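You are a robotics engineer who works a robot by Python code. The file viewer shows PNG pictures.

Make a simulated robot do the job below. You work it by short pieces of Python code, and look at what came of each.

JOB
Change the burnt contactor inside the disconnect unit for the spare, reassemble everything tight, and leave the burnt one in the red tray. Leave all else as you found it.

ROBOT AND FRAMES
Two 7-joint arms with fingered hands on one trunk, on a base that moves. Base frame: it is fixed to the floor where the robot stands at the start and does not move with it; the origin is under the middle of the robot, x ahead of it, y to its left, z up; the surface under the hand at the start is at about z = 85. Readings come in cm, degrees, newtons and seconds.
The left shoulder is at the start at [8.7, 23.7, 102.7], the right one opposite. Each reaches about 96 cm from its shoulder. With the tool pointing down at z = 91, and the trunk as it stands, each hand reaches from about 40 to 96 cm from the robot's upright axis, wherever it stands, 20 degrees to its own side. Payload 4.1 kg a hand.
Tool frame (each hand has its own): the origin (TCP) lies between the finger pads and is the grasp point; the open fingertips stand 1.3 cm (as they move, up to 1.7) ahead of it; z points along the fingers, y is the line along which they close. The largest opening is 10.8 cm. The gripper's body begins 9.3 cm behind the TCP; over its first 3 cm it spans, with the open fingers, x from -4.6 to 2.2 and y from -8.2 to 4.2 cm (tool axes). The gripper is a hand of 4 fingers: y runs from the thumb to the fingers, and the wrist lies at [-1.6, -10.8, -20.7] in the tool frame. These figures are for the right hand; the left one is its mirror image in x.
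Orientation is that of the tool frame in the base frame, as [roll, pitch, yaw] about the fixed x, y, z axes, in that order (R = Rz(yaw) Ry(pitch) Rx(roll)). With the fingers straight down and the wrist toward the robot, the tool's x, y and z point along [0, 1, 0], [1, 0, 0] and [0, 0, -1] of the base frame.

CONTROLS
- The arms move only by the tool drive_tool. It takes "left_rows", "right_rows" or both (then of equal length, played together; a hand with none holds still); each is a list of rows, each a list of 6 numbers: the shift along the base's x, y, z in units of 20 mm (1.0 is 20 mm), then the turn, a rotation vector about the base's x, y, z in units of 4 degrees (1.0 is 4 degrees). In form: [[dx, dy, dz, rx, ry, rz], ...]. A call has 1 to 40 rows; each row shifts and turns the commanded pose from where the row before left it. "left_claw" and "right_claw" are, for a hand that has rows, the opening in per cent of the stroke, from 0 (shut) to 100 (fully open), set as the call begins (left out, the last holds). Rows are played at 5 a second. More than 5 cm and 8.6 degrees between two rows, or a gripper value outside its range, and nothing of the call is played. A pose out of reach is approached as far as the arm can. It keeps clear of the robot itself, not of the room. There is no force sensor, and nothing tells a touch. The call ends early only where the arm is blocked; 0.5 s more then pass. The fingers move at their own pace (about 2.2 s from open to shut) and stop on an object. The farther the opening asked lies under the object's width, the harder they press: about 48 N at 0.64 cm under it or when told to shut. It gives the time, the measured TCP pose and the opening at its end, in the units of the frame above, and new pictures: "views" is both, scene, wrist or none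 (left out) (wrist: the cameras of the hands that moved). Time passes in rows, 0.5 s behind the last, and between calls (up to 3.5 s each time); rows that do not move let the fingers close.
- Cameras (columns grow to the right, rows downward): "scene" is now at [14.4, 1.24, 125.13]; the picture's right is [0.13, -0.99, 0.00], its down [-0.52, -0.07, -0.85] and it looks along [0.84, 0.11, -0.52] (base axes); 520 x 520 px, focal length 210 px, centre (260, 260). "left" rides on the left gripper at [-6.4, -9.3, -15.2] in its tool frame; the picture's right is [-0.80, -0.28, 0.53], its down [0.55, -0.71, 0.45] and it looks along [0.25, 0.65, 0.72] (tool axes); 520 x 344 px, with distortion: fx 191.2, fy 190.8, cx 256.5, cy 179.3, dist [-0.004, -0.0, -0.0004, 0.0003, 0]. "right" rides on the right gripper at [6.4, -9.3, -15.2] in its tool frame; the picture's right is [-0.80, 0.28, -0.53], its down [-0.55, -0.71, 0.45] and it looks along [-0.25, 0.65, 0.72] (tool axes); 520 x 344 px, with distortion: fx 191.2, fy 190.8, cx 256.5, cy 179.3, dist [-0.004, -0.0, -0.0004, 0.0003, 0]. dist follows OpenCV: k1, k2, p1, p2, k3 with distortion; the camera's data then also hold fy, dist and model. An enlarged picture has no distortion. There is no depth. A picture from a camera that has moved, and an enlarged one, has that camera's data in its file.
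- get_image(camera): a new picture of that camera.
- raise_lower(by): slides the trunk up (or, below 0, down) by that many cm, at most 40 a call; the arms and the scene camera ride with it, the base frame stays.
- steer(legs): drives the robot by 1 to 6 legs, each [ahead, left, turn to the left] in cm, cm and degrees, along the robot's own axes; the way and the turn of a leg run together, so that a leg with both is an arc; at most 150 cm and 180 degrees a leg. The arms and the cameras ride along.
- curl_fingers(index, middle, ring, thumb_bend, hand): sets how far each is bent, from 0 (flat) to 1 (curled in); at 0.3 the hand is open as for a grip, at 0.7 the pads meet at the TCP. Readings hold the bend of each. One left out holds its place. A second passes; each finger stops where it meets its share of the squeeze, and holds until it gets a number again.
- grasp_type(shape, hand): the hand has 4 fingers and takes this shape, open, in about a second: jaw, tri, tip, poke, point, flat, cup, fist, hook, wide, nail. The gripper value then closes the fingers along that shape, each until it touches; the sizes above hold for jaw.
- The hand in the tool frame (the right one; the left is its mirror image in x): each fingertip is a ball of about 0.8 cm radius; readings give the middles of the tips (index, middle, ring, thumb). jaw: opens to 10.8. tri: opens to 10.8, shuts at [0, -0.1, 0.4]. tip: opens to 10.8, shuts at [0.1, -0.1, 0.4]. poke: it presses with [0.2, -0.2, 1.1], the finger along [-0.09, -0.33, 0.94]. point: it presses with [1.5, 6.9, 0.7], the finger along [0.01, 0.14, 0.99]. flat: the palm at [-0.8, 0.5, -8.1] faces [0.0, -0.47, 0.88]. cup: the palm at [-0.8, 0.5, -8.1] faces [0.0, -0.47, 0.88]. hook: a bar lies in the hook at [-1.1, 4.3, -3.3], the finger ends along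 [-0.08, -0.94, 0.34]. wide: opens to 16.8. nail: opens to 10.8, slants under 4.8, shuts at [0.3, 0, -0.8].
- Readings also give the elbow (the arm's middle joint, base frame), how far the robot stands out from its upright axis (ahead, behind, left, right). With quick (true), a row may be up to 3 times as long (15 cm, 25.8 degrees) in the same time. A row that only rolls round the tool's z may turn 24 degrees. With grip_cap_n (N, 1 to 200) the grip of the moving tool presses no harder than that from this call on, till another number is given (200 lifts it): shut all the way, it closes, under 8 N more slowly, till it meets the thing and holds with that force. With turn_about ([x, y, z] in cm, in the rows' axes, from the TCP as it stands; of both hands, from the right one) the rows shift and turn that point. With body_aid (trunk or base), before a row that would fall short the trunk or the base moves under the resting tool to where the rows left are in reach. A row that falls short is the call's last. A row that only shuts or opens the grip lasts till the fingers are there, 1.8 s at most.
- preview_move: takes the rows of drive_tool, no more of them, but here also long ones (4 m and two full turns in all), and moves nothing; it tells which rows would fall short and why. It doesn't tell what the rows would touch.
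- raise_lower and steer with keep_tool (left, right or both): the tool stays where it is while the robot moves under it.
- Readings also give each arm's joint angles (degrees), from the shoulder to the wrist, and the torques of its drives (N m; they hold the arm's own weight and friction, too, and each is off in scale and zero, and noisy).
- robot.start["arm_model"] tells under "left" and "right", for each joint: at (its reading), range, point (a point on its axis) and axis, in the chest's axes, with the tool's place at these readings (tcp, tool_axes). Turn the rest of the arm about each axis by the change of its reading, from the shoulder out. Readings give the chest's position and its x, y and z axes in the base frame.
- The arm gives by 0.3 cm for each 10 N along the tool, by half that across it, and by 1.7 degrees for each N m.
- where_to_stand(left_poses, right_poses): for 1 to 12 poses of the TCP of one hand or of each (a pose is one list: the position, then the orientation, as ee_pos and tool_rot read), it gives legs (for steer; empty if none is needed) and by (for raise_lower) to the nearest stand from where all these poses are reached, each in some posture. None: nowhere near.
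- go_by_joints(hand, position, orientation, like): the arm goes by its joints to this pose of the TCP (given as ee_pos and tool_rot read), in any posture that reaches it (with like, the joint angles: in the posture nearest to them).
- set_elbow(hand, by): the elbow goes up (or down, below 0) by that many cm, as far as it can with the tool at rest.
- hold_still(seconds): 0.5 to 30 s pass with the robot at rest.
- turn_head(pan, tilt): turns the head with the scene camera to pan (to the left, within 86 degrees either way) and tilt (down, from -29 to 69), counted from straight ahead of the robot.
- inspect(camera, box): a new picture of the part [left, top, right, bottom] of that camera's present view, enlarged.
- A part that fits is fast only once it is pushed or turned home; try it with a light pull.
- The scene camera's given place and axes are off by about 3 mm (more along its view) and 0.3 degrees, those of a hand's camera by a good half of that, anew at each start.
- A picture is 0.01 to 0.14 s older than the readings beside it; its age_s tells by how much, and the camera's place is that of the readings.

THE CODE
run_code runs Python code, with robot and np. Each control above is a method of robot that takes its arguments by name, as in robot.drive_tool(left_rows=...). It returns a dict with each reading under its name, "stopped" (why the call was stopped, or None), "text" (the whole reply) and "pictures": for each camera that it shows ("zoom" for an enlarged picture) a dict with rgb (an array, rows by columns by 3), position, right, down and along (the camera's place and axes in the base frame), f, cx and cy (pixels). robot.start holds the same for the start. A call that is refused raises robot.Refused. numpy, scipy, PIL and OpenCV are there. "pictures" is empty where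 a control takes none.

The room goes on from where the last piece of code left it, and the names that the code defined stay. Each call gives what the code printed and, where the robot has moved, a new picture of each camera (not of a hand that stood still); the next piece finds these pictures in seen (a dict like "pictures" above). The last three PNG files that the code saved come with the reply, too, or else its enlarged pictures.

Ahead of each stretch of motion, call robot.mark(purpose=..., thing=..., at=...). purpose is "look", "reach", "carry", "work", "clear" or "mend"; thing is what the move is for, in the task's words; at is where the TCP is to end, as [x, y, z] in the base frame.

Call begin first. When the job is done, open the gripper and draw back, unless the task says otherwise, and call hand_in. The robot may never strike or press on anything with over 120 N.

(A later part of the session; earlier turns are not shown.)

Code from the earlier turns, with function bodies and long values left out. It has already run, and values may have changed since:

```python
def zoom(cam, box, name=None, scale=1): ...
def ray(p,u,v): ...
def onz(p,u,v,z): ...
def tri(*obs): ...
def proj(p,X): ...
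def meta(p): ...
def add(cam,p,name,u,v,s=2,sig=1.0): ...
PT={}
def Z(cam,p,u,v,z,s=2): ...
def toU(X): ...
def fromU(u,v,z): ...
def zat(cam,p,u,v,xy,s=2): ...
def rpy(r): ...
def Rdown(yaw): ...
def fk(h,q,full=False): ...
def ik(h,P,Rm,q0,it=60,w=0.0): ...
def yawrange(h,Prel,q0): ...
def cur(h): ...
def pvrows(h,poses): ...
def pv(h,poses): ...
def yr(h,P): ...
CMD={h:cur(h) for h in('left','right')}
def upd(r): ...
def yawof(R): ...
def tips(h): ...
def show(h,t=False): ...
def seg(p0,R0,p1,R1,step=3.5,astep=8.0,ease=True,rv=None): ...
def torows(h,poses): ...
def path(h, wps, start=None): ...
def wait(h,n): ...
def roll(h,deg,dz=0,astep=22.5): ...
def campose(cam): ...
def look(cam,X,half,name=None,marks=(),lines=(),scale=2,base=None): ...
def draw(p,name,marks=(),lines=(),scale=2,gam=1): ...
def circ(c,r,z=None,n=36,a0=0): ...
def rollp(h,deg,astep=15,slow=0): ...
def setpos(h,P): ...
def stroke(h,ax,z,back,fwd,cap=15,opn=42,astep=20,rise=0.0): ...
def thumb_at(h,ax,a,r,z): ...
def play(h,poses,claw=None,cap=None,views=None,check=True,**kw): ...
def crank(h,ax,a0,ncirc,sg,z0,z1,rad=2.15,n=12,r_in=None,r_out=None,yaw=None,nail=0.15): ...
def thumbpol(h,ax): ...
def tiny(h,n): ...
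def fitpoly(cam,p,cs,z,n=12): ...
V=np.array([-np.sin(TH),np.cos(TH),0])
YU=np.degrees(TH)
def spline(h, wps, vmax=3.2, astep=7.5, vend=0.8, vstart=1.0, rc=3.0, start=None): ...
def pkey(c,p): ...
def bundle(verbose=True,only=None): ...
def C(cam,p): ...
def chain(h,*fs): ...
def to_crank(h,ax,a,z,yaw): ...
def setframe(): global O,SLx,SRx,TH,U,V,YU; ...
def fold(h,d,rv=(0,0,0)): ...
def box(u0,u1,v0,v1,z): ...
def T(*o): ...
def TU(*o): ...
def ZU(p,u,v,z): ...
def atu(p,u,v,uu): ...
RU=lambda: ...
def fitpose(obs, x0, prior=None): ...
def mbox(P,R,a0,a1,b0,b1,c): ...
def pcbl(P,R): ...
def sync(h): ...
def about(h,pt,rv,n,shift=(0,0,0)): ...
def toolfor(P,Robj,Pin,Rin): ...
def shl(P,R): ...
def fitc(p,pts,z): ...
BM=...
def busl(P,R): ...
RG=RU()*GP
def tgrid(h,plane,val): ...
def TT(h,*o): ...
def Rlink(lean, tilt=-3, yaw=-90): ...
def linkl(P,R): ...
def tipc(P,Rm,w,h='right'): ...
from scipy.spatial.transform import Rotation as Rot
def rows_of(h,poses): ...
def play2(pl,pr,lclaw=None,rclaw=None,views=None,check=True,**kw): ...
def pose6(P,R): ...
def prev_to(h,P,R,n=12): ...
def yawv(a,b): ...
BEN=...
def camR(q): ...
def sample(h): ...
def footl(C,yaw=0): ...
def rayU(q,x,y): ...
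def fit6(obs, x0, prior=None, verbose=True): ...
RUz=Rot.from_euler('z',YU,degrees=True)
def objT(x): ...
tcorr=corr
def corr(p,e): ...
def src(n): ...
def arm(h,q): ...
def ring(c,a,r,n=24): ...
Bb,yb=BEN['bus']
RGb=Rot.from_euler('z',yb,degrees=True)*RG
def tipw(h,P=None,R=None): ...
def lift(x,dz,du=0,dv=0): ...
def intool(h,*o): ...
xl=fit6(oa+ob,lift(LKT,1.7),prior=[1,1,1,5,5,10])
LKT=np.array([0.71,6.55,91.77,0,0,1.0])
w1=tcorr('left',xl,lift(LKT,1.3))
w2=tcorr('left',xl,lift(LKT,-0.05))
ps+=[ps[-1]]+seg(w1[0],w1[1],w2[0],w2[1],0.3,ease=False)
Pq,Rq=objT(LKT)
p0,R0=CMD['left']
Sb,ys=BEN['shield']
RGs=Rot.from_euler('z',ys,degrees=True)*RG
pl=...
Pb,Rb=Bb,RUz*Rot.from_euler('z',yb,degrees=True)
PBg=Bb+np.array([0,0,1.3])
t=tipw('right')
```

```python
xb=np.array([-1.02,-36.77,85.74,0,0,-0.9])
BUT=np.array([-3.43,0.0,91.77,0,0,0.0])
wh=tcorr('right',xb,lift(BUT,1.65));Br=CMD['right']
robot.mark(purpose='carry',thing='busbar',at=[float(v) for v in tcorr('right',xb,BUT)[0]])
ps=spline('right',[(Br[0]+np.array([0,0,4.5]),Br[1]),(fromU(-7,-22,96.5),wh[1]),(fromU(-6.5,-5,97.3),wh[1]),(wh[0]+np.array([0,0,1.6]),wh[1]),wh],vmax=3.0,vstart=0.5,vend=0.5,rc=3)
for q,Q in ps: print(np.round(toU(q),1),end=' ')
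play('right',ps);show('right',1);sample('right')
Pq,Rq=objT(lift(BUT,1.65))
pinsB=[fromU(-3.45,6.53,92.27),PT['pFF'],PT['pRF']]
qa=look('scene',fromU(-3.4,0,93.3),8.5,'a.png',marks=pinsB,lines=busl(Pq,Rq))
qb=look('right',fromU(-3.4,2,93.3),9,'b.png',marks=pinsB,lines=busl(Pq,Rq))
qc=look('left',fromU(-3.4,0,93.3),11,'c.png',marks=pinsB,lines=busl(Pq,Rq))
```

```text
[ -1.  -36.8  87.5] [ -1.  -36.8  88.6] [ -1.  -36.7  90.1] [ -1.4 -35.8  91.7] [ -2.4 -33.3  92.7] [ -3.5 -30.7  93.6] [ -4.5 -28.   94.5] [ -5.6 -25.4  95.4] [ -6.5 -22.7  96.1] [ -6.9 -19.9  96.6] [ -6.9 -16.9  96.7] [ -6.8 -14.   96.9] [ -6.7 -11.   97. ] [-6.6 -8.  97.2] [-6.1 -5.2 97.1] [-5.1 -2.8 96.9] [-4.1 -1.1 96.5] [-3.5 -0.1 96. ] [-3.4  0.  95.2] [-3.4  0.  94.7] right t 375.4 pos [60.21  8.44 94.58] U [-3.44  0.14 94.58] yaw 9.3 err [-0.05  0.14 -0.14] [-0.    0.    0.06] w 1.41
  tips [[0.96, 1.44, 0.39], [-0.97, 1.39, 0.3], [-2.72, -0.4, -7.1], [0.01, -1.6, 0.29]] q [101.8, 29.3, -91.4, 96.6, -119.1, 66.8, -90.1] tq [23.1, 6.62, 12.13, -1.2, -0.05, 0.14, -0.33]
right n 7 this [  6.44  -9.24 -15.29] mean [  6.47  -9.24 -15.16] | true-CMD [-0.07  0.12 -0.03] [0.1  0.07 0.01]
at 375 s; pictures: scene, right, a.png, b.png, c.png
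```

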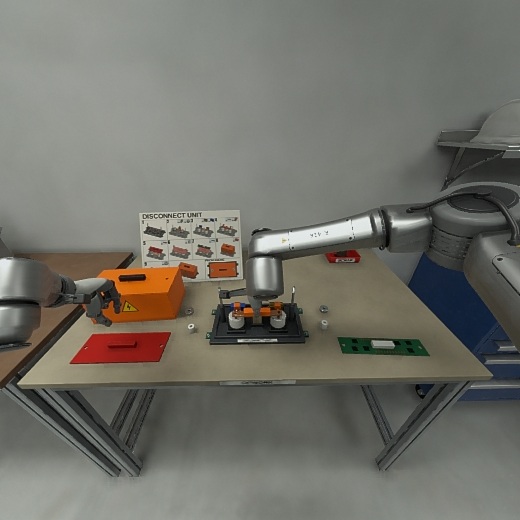

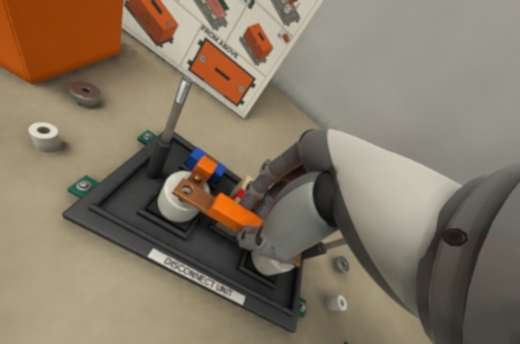

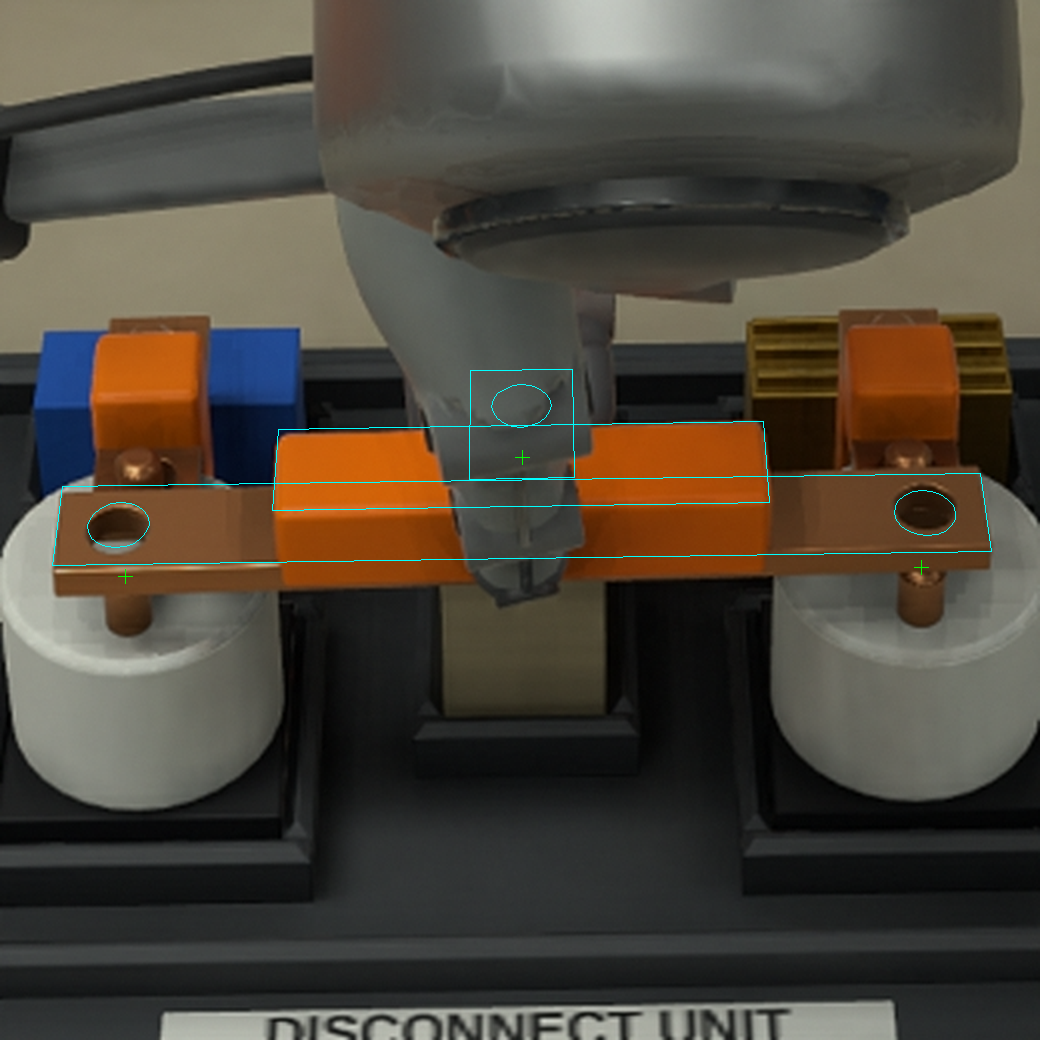

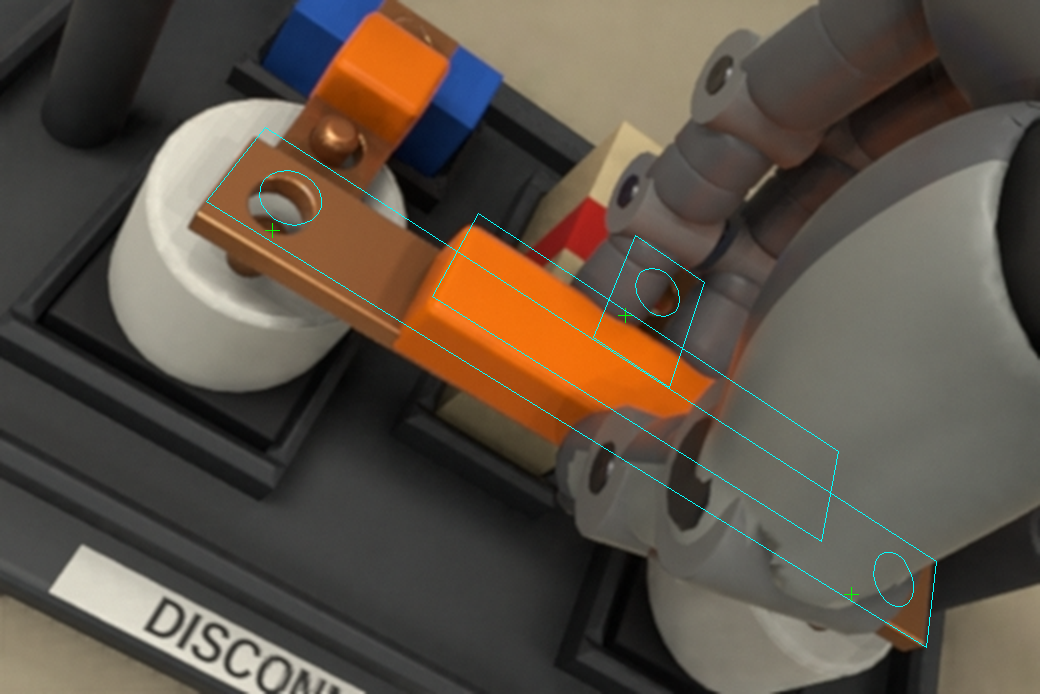

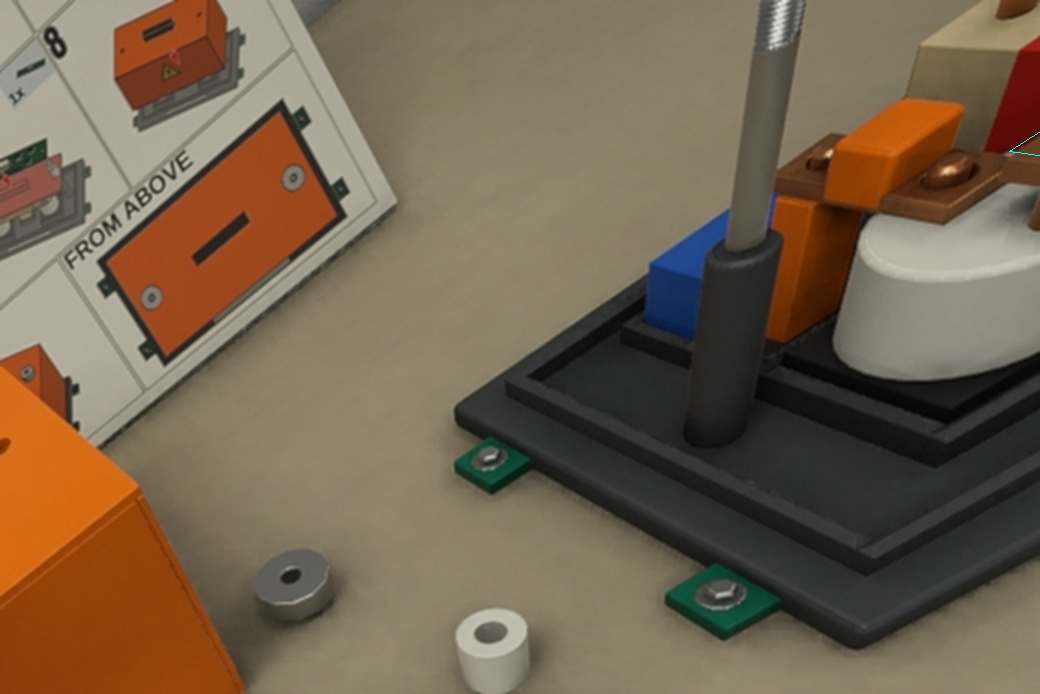

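```python
BM.update({'FL0':(-.87,7.57,-.59),'FR0':(-.87,-7.57,-.59),'kBL':(.85,3.9,1.15),'kFL':(-.85,3.9,1.15)})
oa=[(qa,62,491,BM['BL']),(qa,54,569,BM['FL']),(qa,57,595,BM['FL0']),(qa,978,467,BM['BR']),(qa,988,545,BM['FR']),(qa,985,568,BM['FR0']),(qa,119,527,BM['hL']),(qa,924,507,BM['hR'])]
ob=[(qb,259,138,BM['BL']),(qb,201,211,BM['FL']),(qb,190,228,BM['FL0']),(qb,284,207,BM['hL']),(qb,924,640,BM['FR'],0.5),(qb,908,650,BM['FR0'],0.5)]
xb=fit6(oa+ob,lift(BUT,1.65),prior=[1,1,1,5,5,10])
print('back pin',TU((qa,136,458),(qb,338,128)),ZU(qb,338,128,92.3),ZU(qa,136,458,92.3))
Pq,Rq=objT(xb)
qb2=look('right',fromU(-3,5.5,92.8),4,'b.png',lines=busl(Pq,Rq)+[circ(fromU(-3.45,6.53,91.18),0.4,91.18),circ(fromU(-0.87,6.53,92.27),0.25,92.27)])
qa2=look('scene',fromU(-3,6,92.6),3,'a.png',lines=busl(Pq,Rq)+[circ(fromU(-3.45,6.53,91.18),0.4,91.18),circ(fromU(-0.87,6.53,92.27),0.25,92.27)])
qa3=look('scene',fromU(-3,-6,92.6),3,'c.png',lines=busl(Pq,Rq)+[circ(fromU(-3.47,-6.54,91.18),0.4,91.18),circ(fromU(-0.88,-6.54,92.27),0.25,92.27)])
```

```text
pose [-3.49 -0.02 93.5   1.14  1.16  2.09] sd [0.03 0.01 0.04 0.32 1.12 0.27] res [0.05 0.03 0.05 0.02 0.07 0.09 0.04 0.01 0.06 0.01 0.01 0.05 0.04 0.05]
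back pin (array([-1.06,  6.59, 92.52]), [0.06, 0.06]) [-0.93  6.66 92.3 ] [-0.8   6.58 92.3 ]
at 375 s; pictures: b.png, a.png, c.png
```

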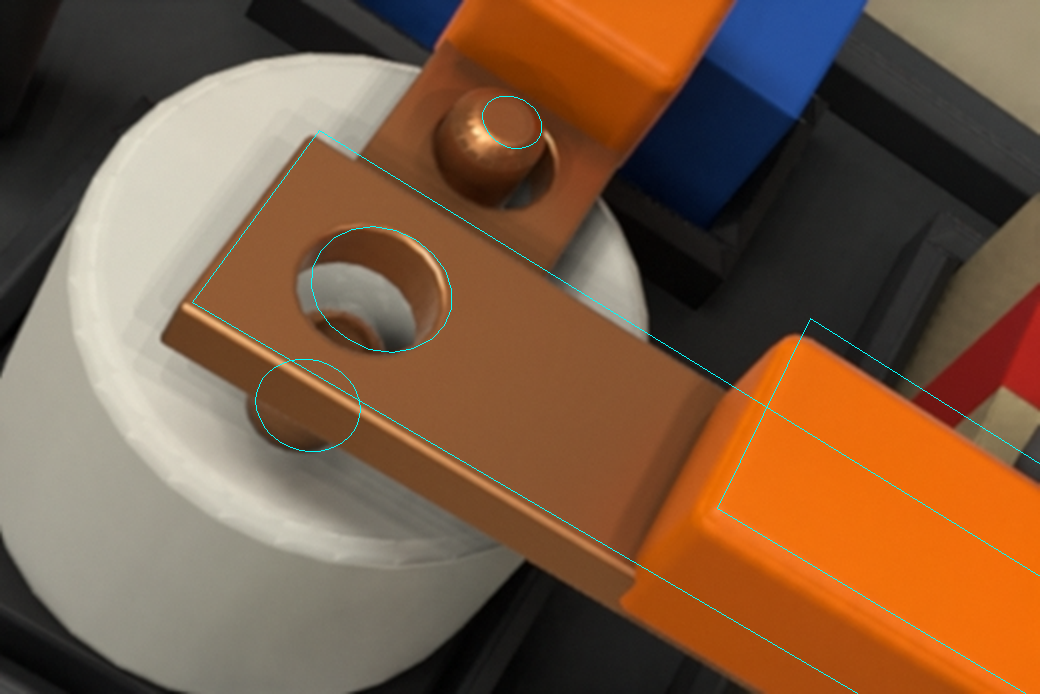

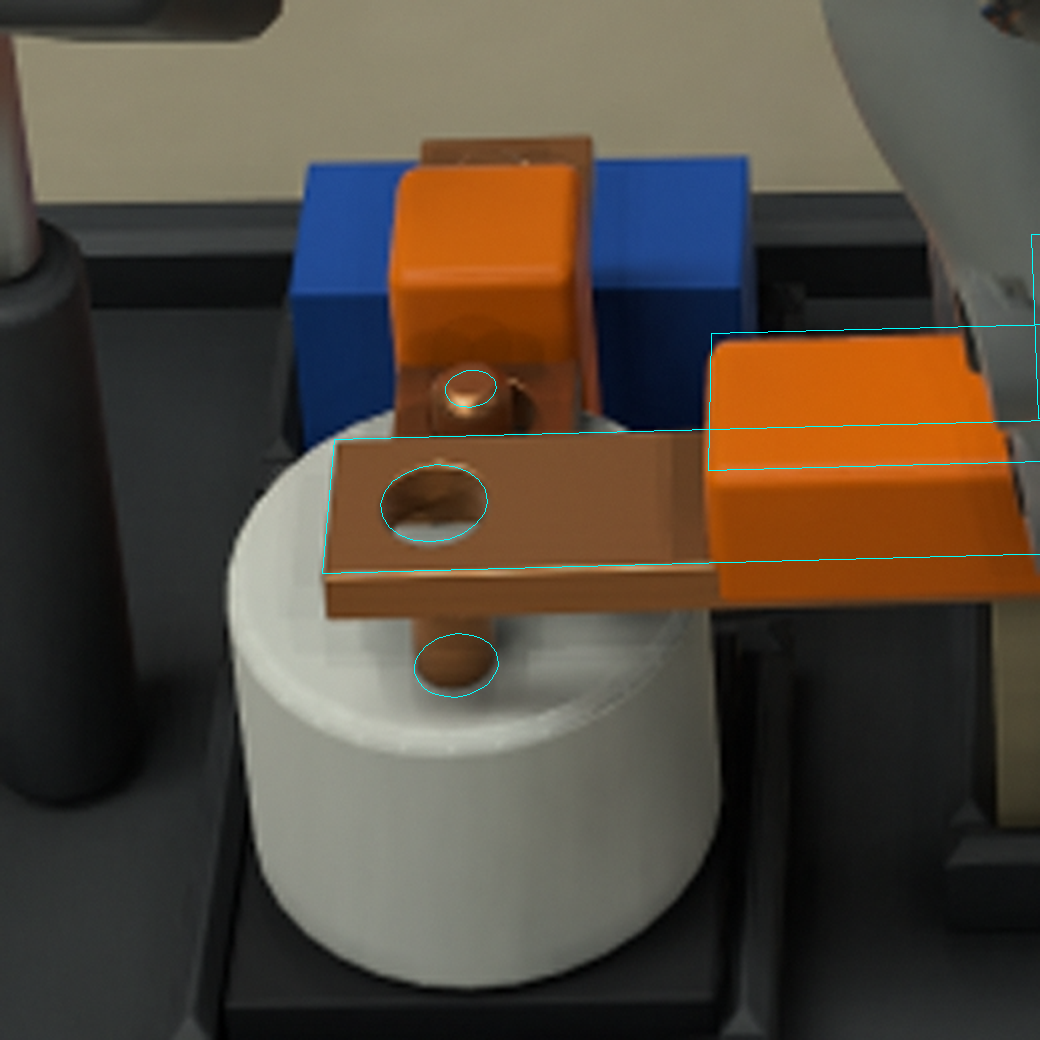

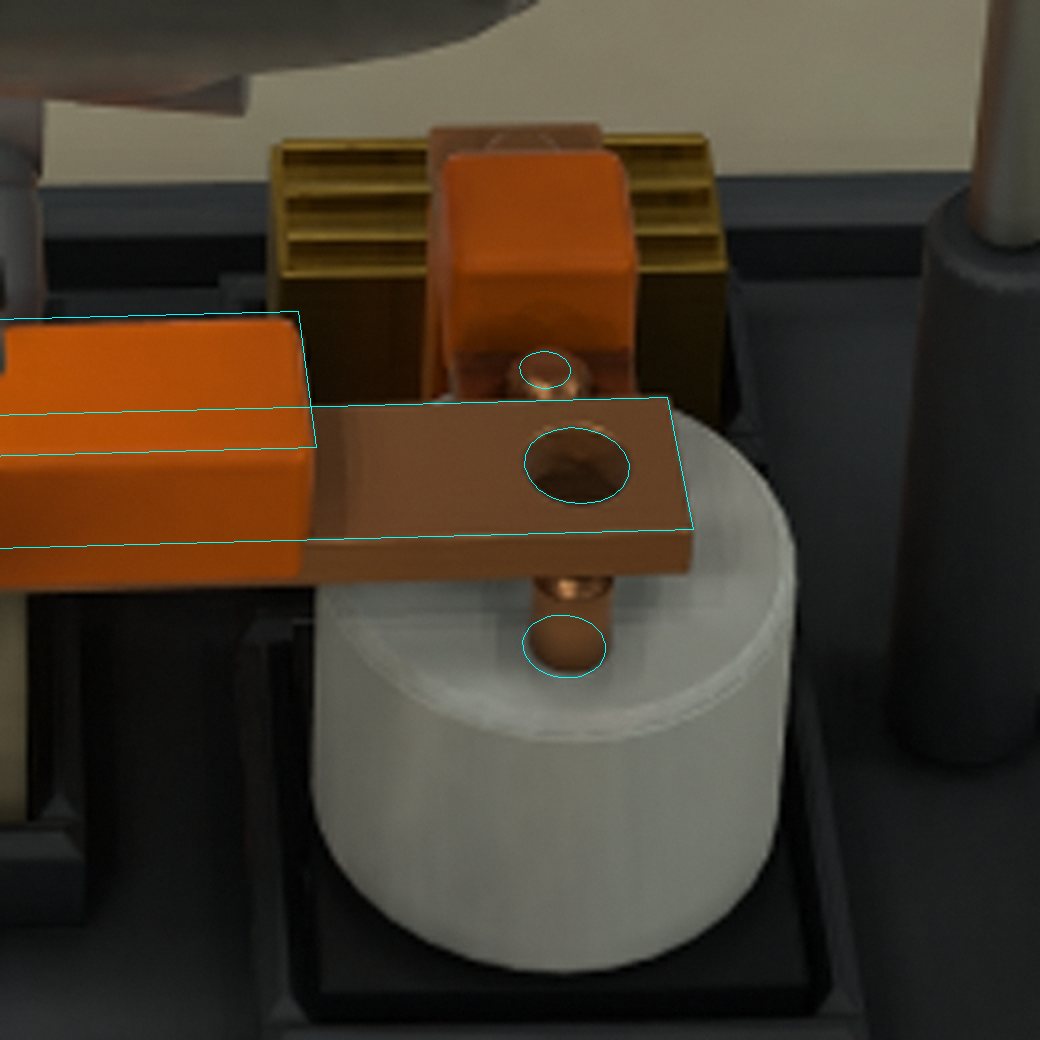

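```python
xb=np.array([-3.54,-0.01,93.52,0.2,0,1.1]);BUT=np.array([-3.45,-0.02,91.77,0,0,0.0])
w1=tcorr('right',xb,lift(BUT,1.3));w2=tcorr('right',xb,lift(BUT,-0.05))
robot.mark(purpose='work',thing='busbar',at=list(map(float,w2[0])))
ps=path('right',[(w1[0],w1[1],0.25)])
ps+=[ps[-1]]+seg(w1[0],w1[1],w2[0],w2[1],0.3,ease=False)
play('right',ps);show('right',1);sample('right')
Pq,Rq=objT(BUT)
qa=look('scene',fromU(-3.4,0,92),8.5,'a.png',lines=busl(Pq,Rq))
qb=look('right',fromU(-3.4,2,92),9,'b.png',lines=busl(Pq,Rq))
```

```text
right t 377.5 pos [60.29  8.34 93.09] U [-3.37  0.03 93.09] yaw 8.1 err [-0.06  0.03  0.17] [ 0.24 -0.27 -0.04] w 1.32
  tips [[0.99, 1.32, 0.42], [-0.86, 1.28, 0.37], [-2.72, -0.4, -7.1], [0.01, -1.6, 0.29]] q [100.7, 28.3, -92.2, 96.2, -121.1, 67.2, -87.9] tq [20.06, 7.28, 8.15, -1.59, -0.32, 0.41, -0.48]
right n 8 this [  6.48  -9.21 -15.22] mean [  6.47  -9.23 -15.17] | true-CMD [-0.04  0.04  0.22] [ 0.24 -0.27 -0.08]
at 378 s; pictures: scene, right, a.png, b.png
```

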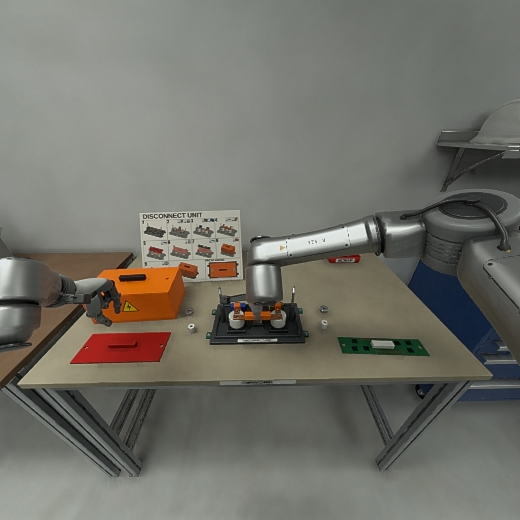

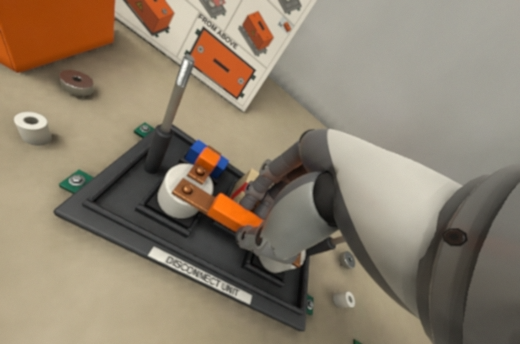

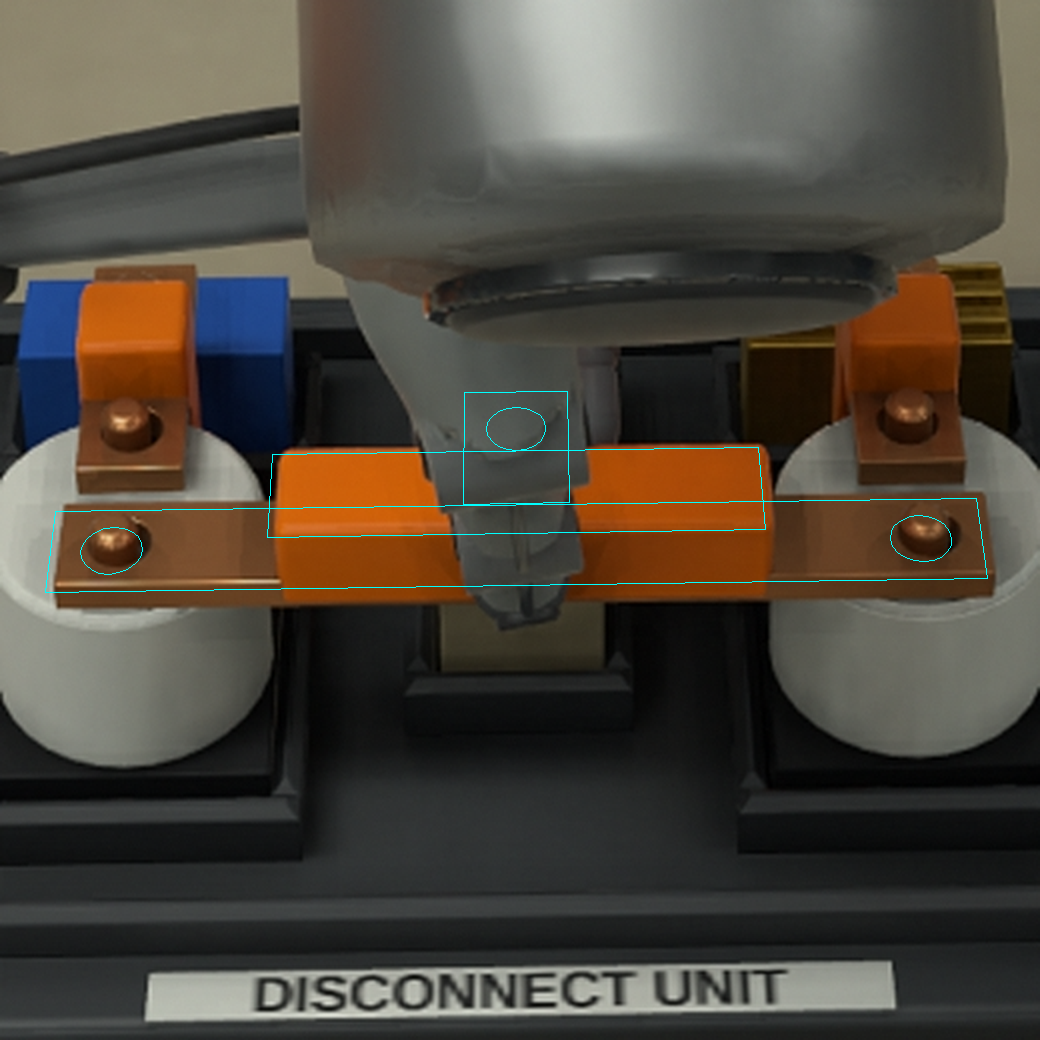

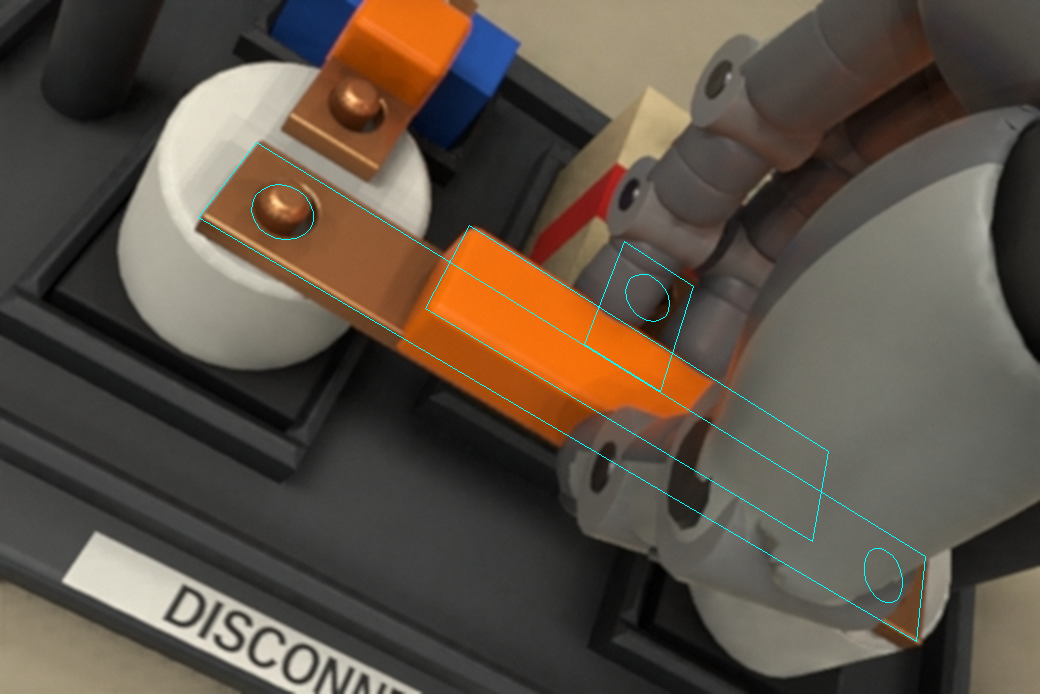

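```python
SPRb=np.array([*PT['SPR'][:2],87.45]);SPLb=np.array([*PT['SPL'][:2],87.45])
robot.mark(purpose='clear',thing='busbar',at=[float(v) for v in SPRb+np.array([0,0,4])])
play('right',wait('right',2),claw=25);show('right',1)
p0,R0=CMD['right']
pr=spline('right',[(p0+np.array([0,0,4.0]),R0),(fromU(-7,-7,98),YU),(fromU(-6.5,-17,97),YU),(SPRb+np.array([0,0,3.5]),YU)],vmax=3.0,vstart=0.6,vend=0.7,rc=3)
for q,Q in pr: print(np.round(toU(q),1),end=' ')
play('right',pr);show('right',1)
qa=look('scene',fromU(-2,0,92),9,'a.png',lines=busl(Pq,Rq))
qb=look('right',fromU(-2,0,92),10,'b.png',lines=busl(Pq,Rq))
PSg=Sb+np.array([0,0,1.4])
pl=spline('left',[(PSg+np.array([0,0,3.0]),RGs)],vmax=2.4,vend=0.7)
print(robot.preview_move(left_rows=rows_of('left',pl+seg(*pl[-1],PSg,RGs,1.0)))['text'])
```

```text
right t 379.2 pos [60.41  8.1  93.01] U [-3.29 -0.22 93.01] yaw 7.9 err [ 0.06 -0.21  0.09] [ 0.16 -0.38 -0.24] w 2.79
  tips [[0.85, 2.34, 0.5], [-0.95, 2.43, 0.61], [-2.64, -0.84, -5.95], [-0.1, -2.14, 0.29]] q [100.6, 28.3, -92.3, 96.2, -121.3, 67.2, -87.8] tq [20.81, 6.41, 9.04, -0.77, 0.15, 0.28, -0.31]
[-3.3 -0.  93.5] [-3.3 -0.  94.6] [-3.4 -0.2 96.1] [-4.2 -1.6 97.2] [-5.5 -4.2 97.6] [-6.6 -6.9 97.8] [-6.9 -9.7 97.7] [ -6.7 -12.6  97.4] [ -6.5 -15.4  97. ] [ -5.7 -17.7  95.9] [ -4.5 -19.2  94.3] [ -3.6 -20.3  92.9] [ -2.9 -21.1  92. ] [ -2.5 -21.5  91.4] [ -2.1 -21.9  91. ] right t 382.6 pos [ 64.43 -13.05  90.9 ] U [ -2.25 -21.73  90.9 ] yaw 7.9 err [-0.12  0.12 -0.05] [ 0.11 -0.09 -0.09] w 2.48
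  tips [[0.93, 2.19, 0.48], [-0.94, 2.24, 0.42], [-2.64, -0.84, -5.95], [-0.07, -2.17, 0.4]] q [93.5, 55.7, -97.3, 102.7, -119.1, 51.7, -106.3] tq [21.47, 5.02, 10.73, -0.27, 0.16, -0.11, -0.34]
every row is in reach
left fingertips at the last pose, as now bent (base frame): [[51.5, 47.6, 86.5], [48.7, 48.2, 92.0], [48.1, 49.8, 92.8], [47.6, 47.1, 86.5]]
at 383 s; pictures: scene, right, a.png, b.png
```

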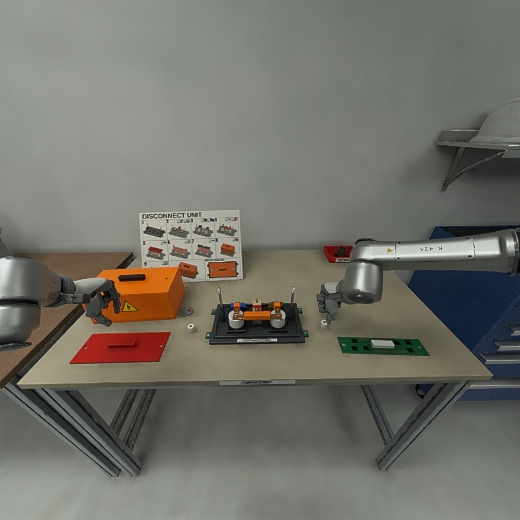

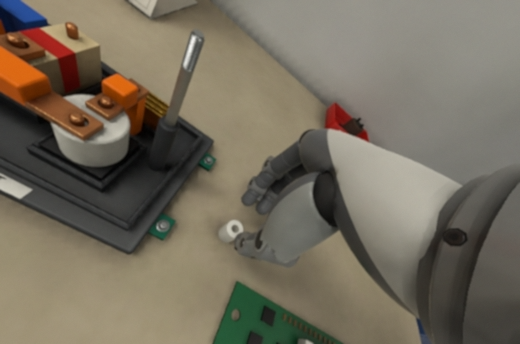

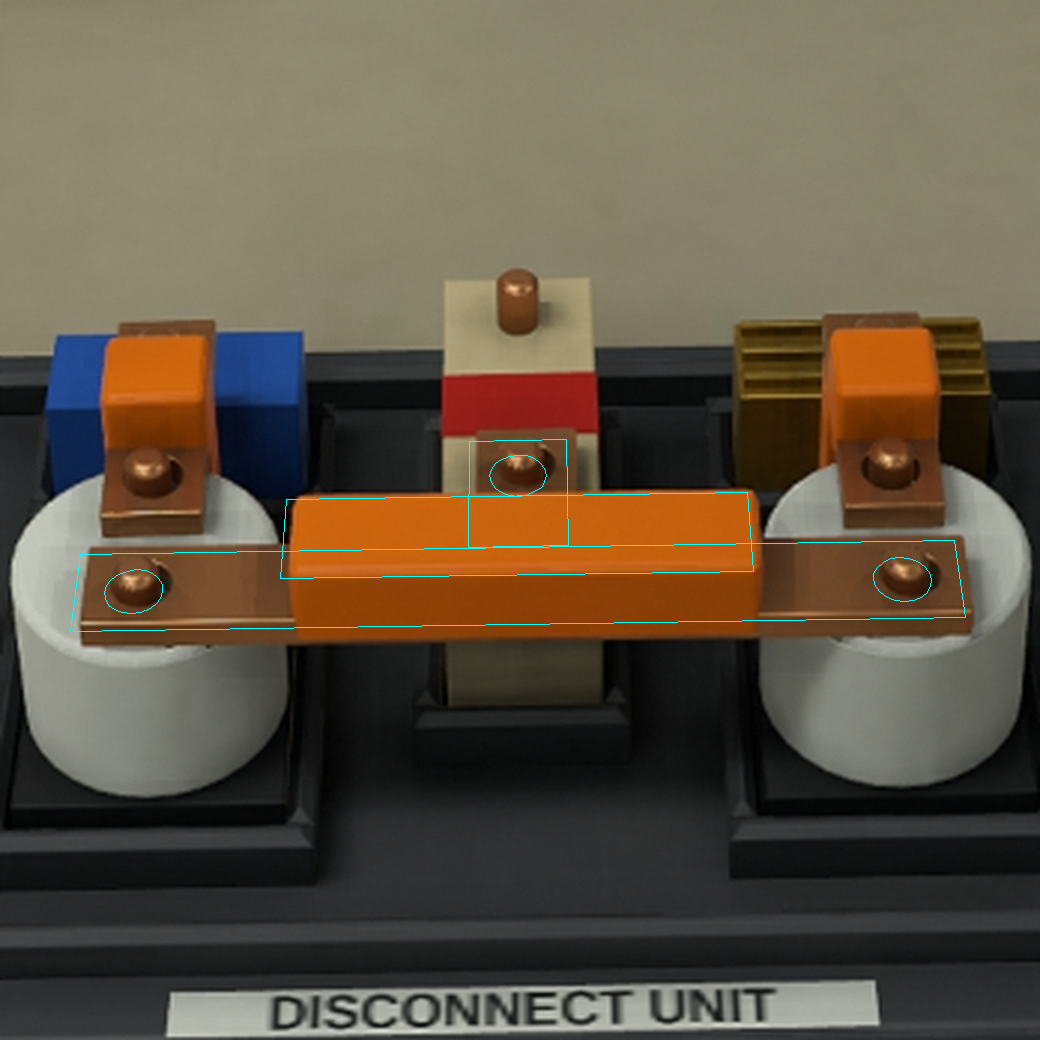

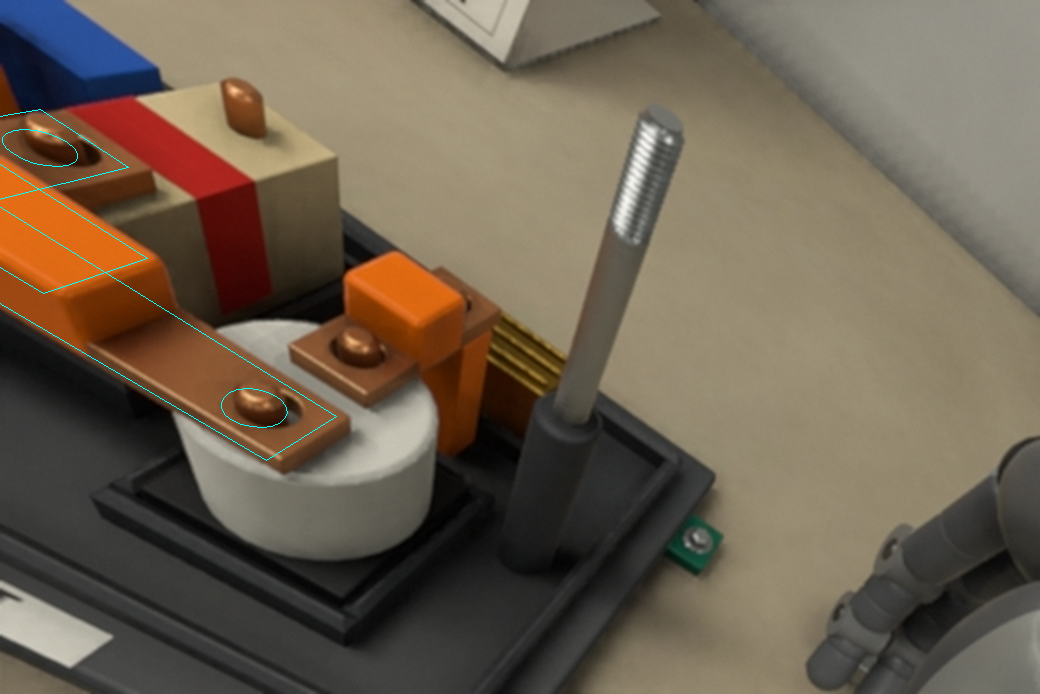

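```python
qa2=look('scene',fromU(-2.6,6.3,92),2.6,'a.png')
qa3=look('scene',fromU(-2.6,-6.3,92),2.6,'b.png')
qb2=look('right',fromU(-2.6,-6.3,92),3.5,'c.png')
```

```text
at 383 s; pictures: a.png, b.png, c.png
```

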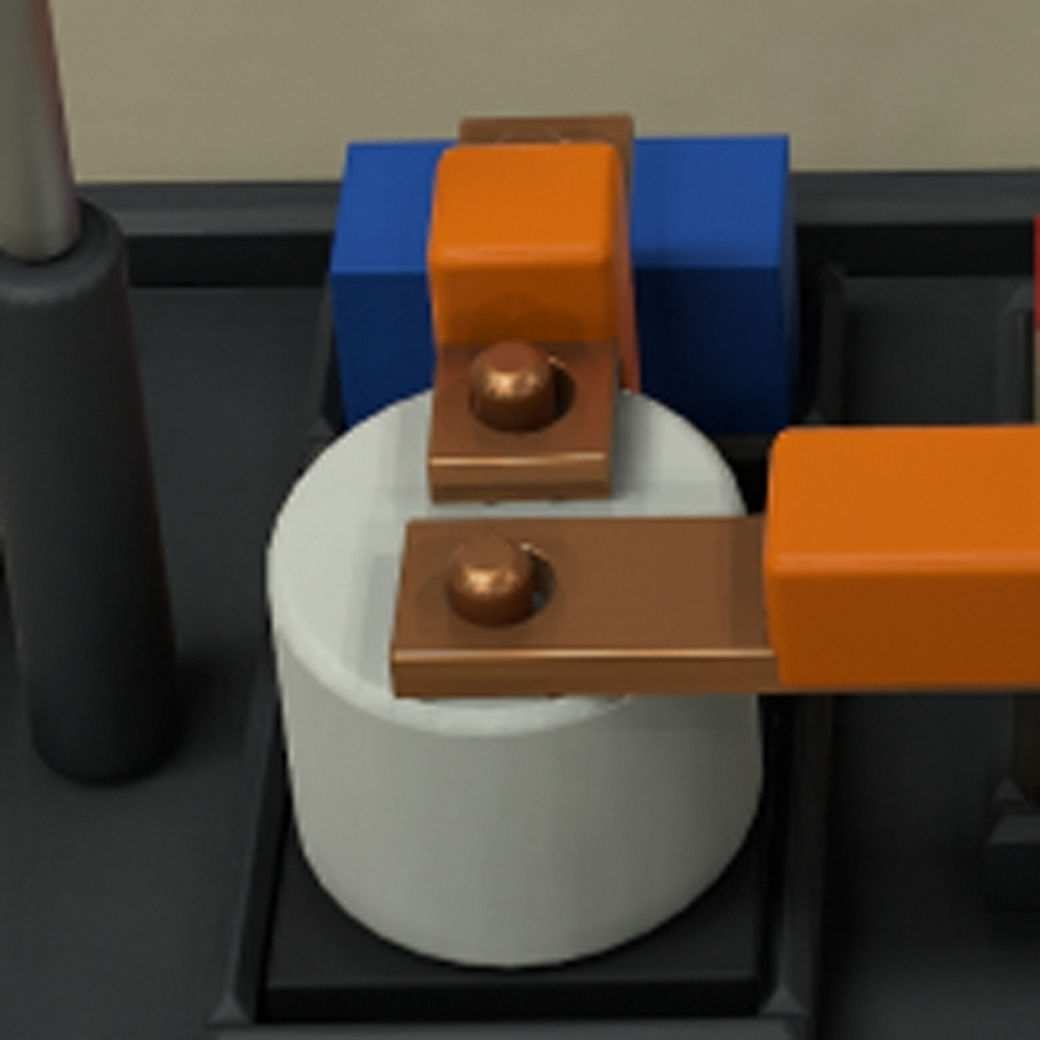

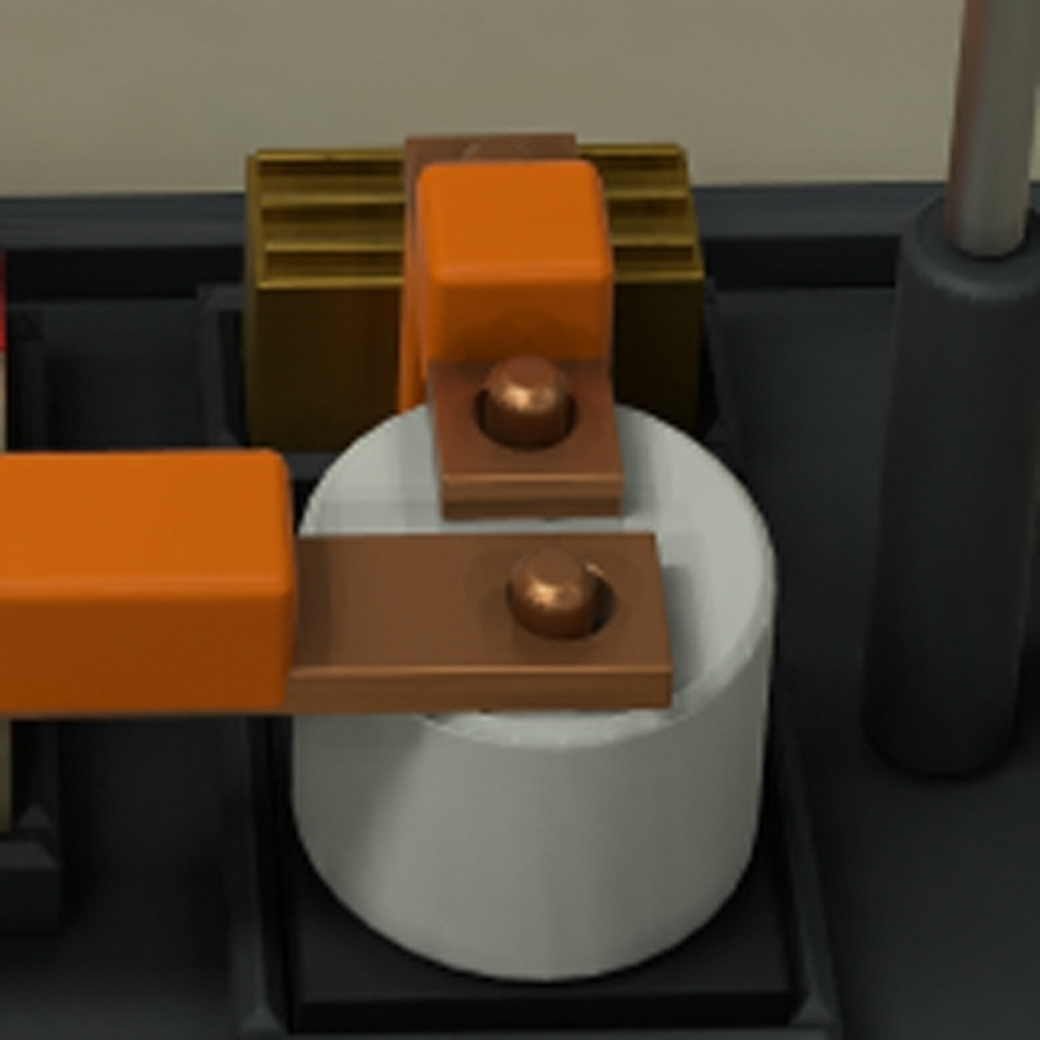

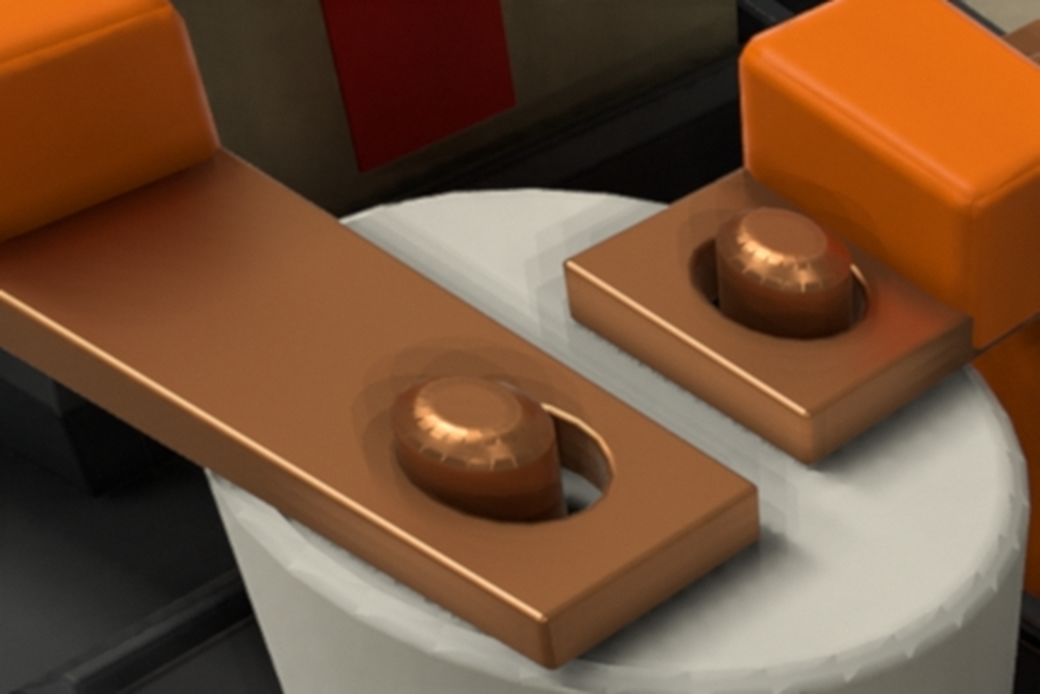

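```python
robot.mark(purpose='reach',thing='shield',at=list(map(float,PSg)))
upd(robot.grasp_type(shape='tri',hand='left'))
play('left',pl,claw=23);show('left',1);sample('left')
Ps_,Rs_=Sb,RUz*Rot.from_euler('z',ys,degrees=True)
src('shl')
t=tipw('left')
qa=look('scene',Sb+np.array([0,0,1.5]),13,'a.png',marks=t[[0,1,3]],lines=shl(Ps_,Rs_))
qb=look('left',Sb-3*V+np.array([0,0,1]),11,'b.png',marks=t[[0,1,3]],lines=shl(Ps_,Rs_))
```

```text
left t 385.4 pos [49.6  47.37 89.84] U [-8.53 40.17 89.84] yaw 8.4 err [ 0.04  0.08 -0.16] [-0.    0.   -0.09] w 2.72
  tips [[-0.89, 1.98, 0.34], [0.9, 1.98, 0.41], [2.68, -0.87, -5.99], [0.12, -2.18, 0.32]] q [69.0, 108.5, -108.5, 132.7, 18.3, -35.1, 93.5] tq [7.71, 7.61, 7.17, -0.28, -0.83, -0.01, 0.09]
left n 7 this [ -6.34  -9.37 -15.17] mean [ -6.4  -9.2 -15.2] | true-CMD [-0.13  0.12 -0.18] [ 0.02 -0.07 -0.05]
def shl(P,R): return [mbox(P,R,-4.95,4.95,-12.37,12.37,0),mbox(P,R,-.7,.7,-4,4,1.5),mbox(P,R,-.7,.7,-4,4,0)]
at 385 s; pictures: scene, left, a.png, b.png
```

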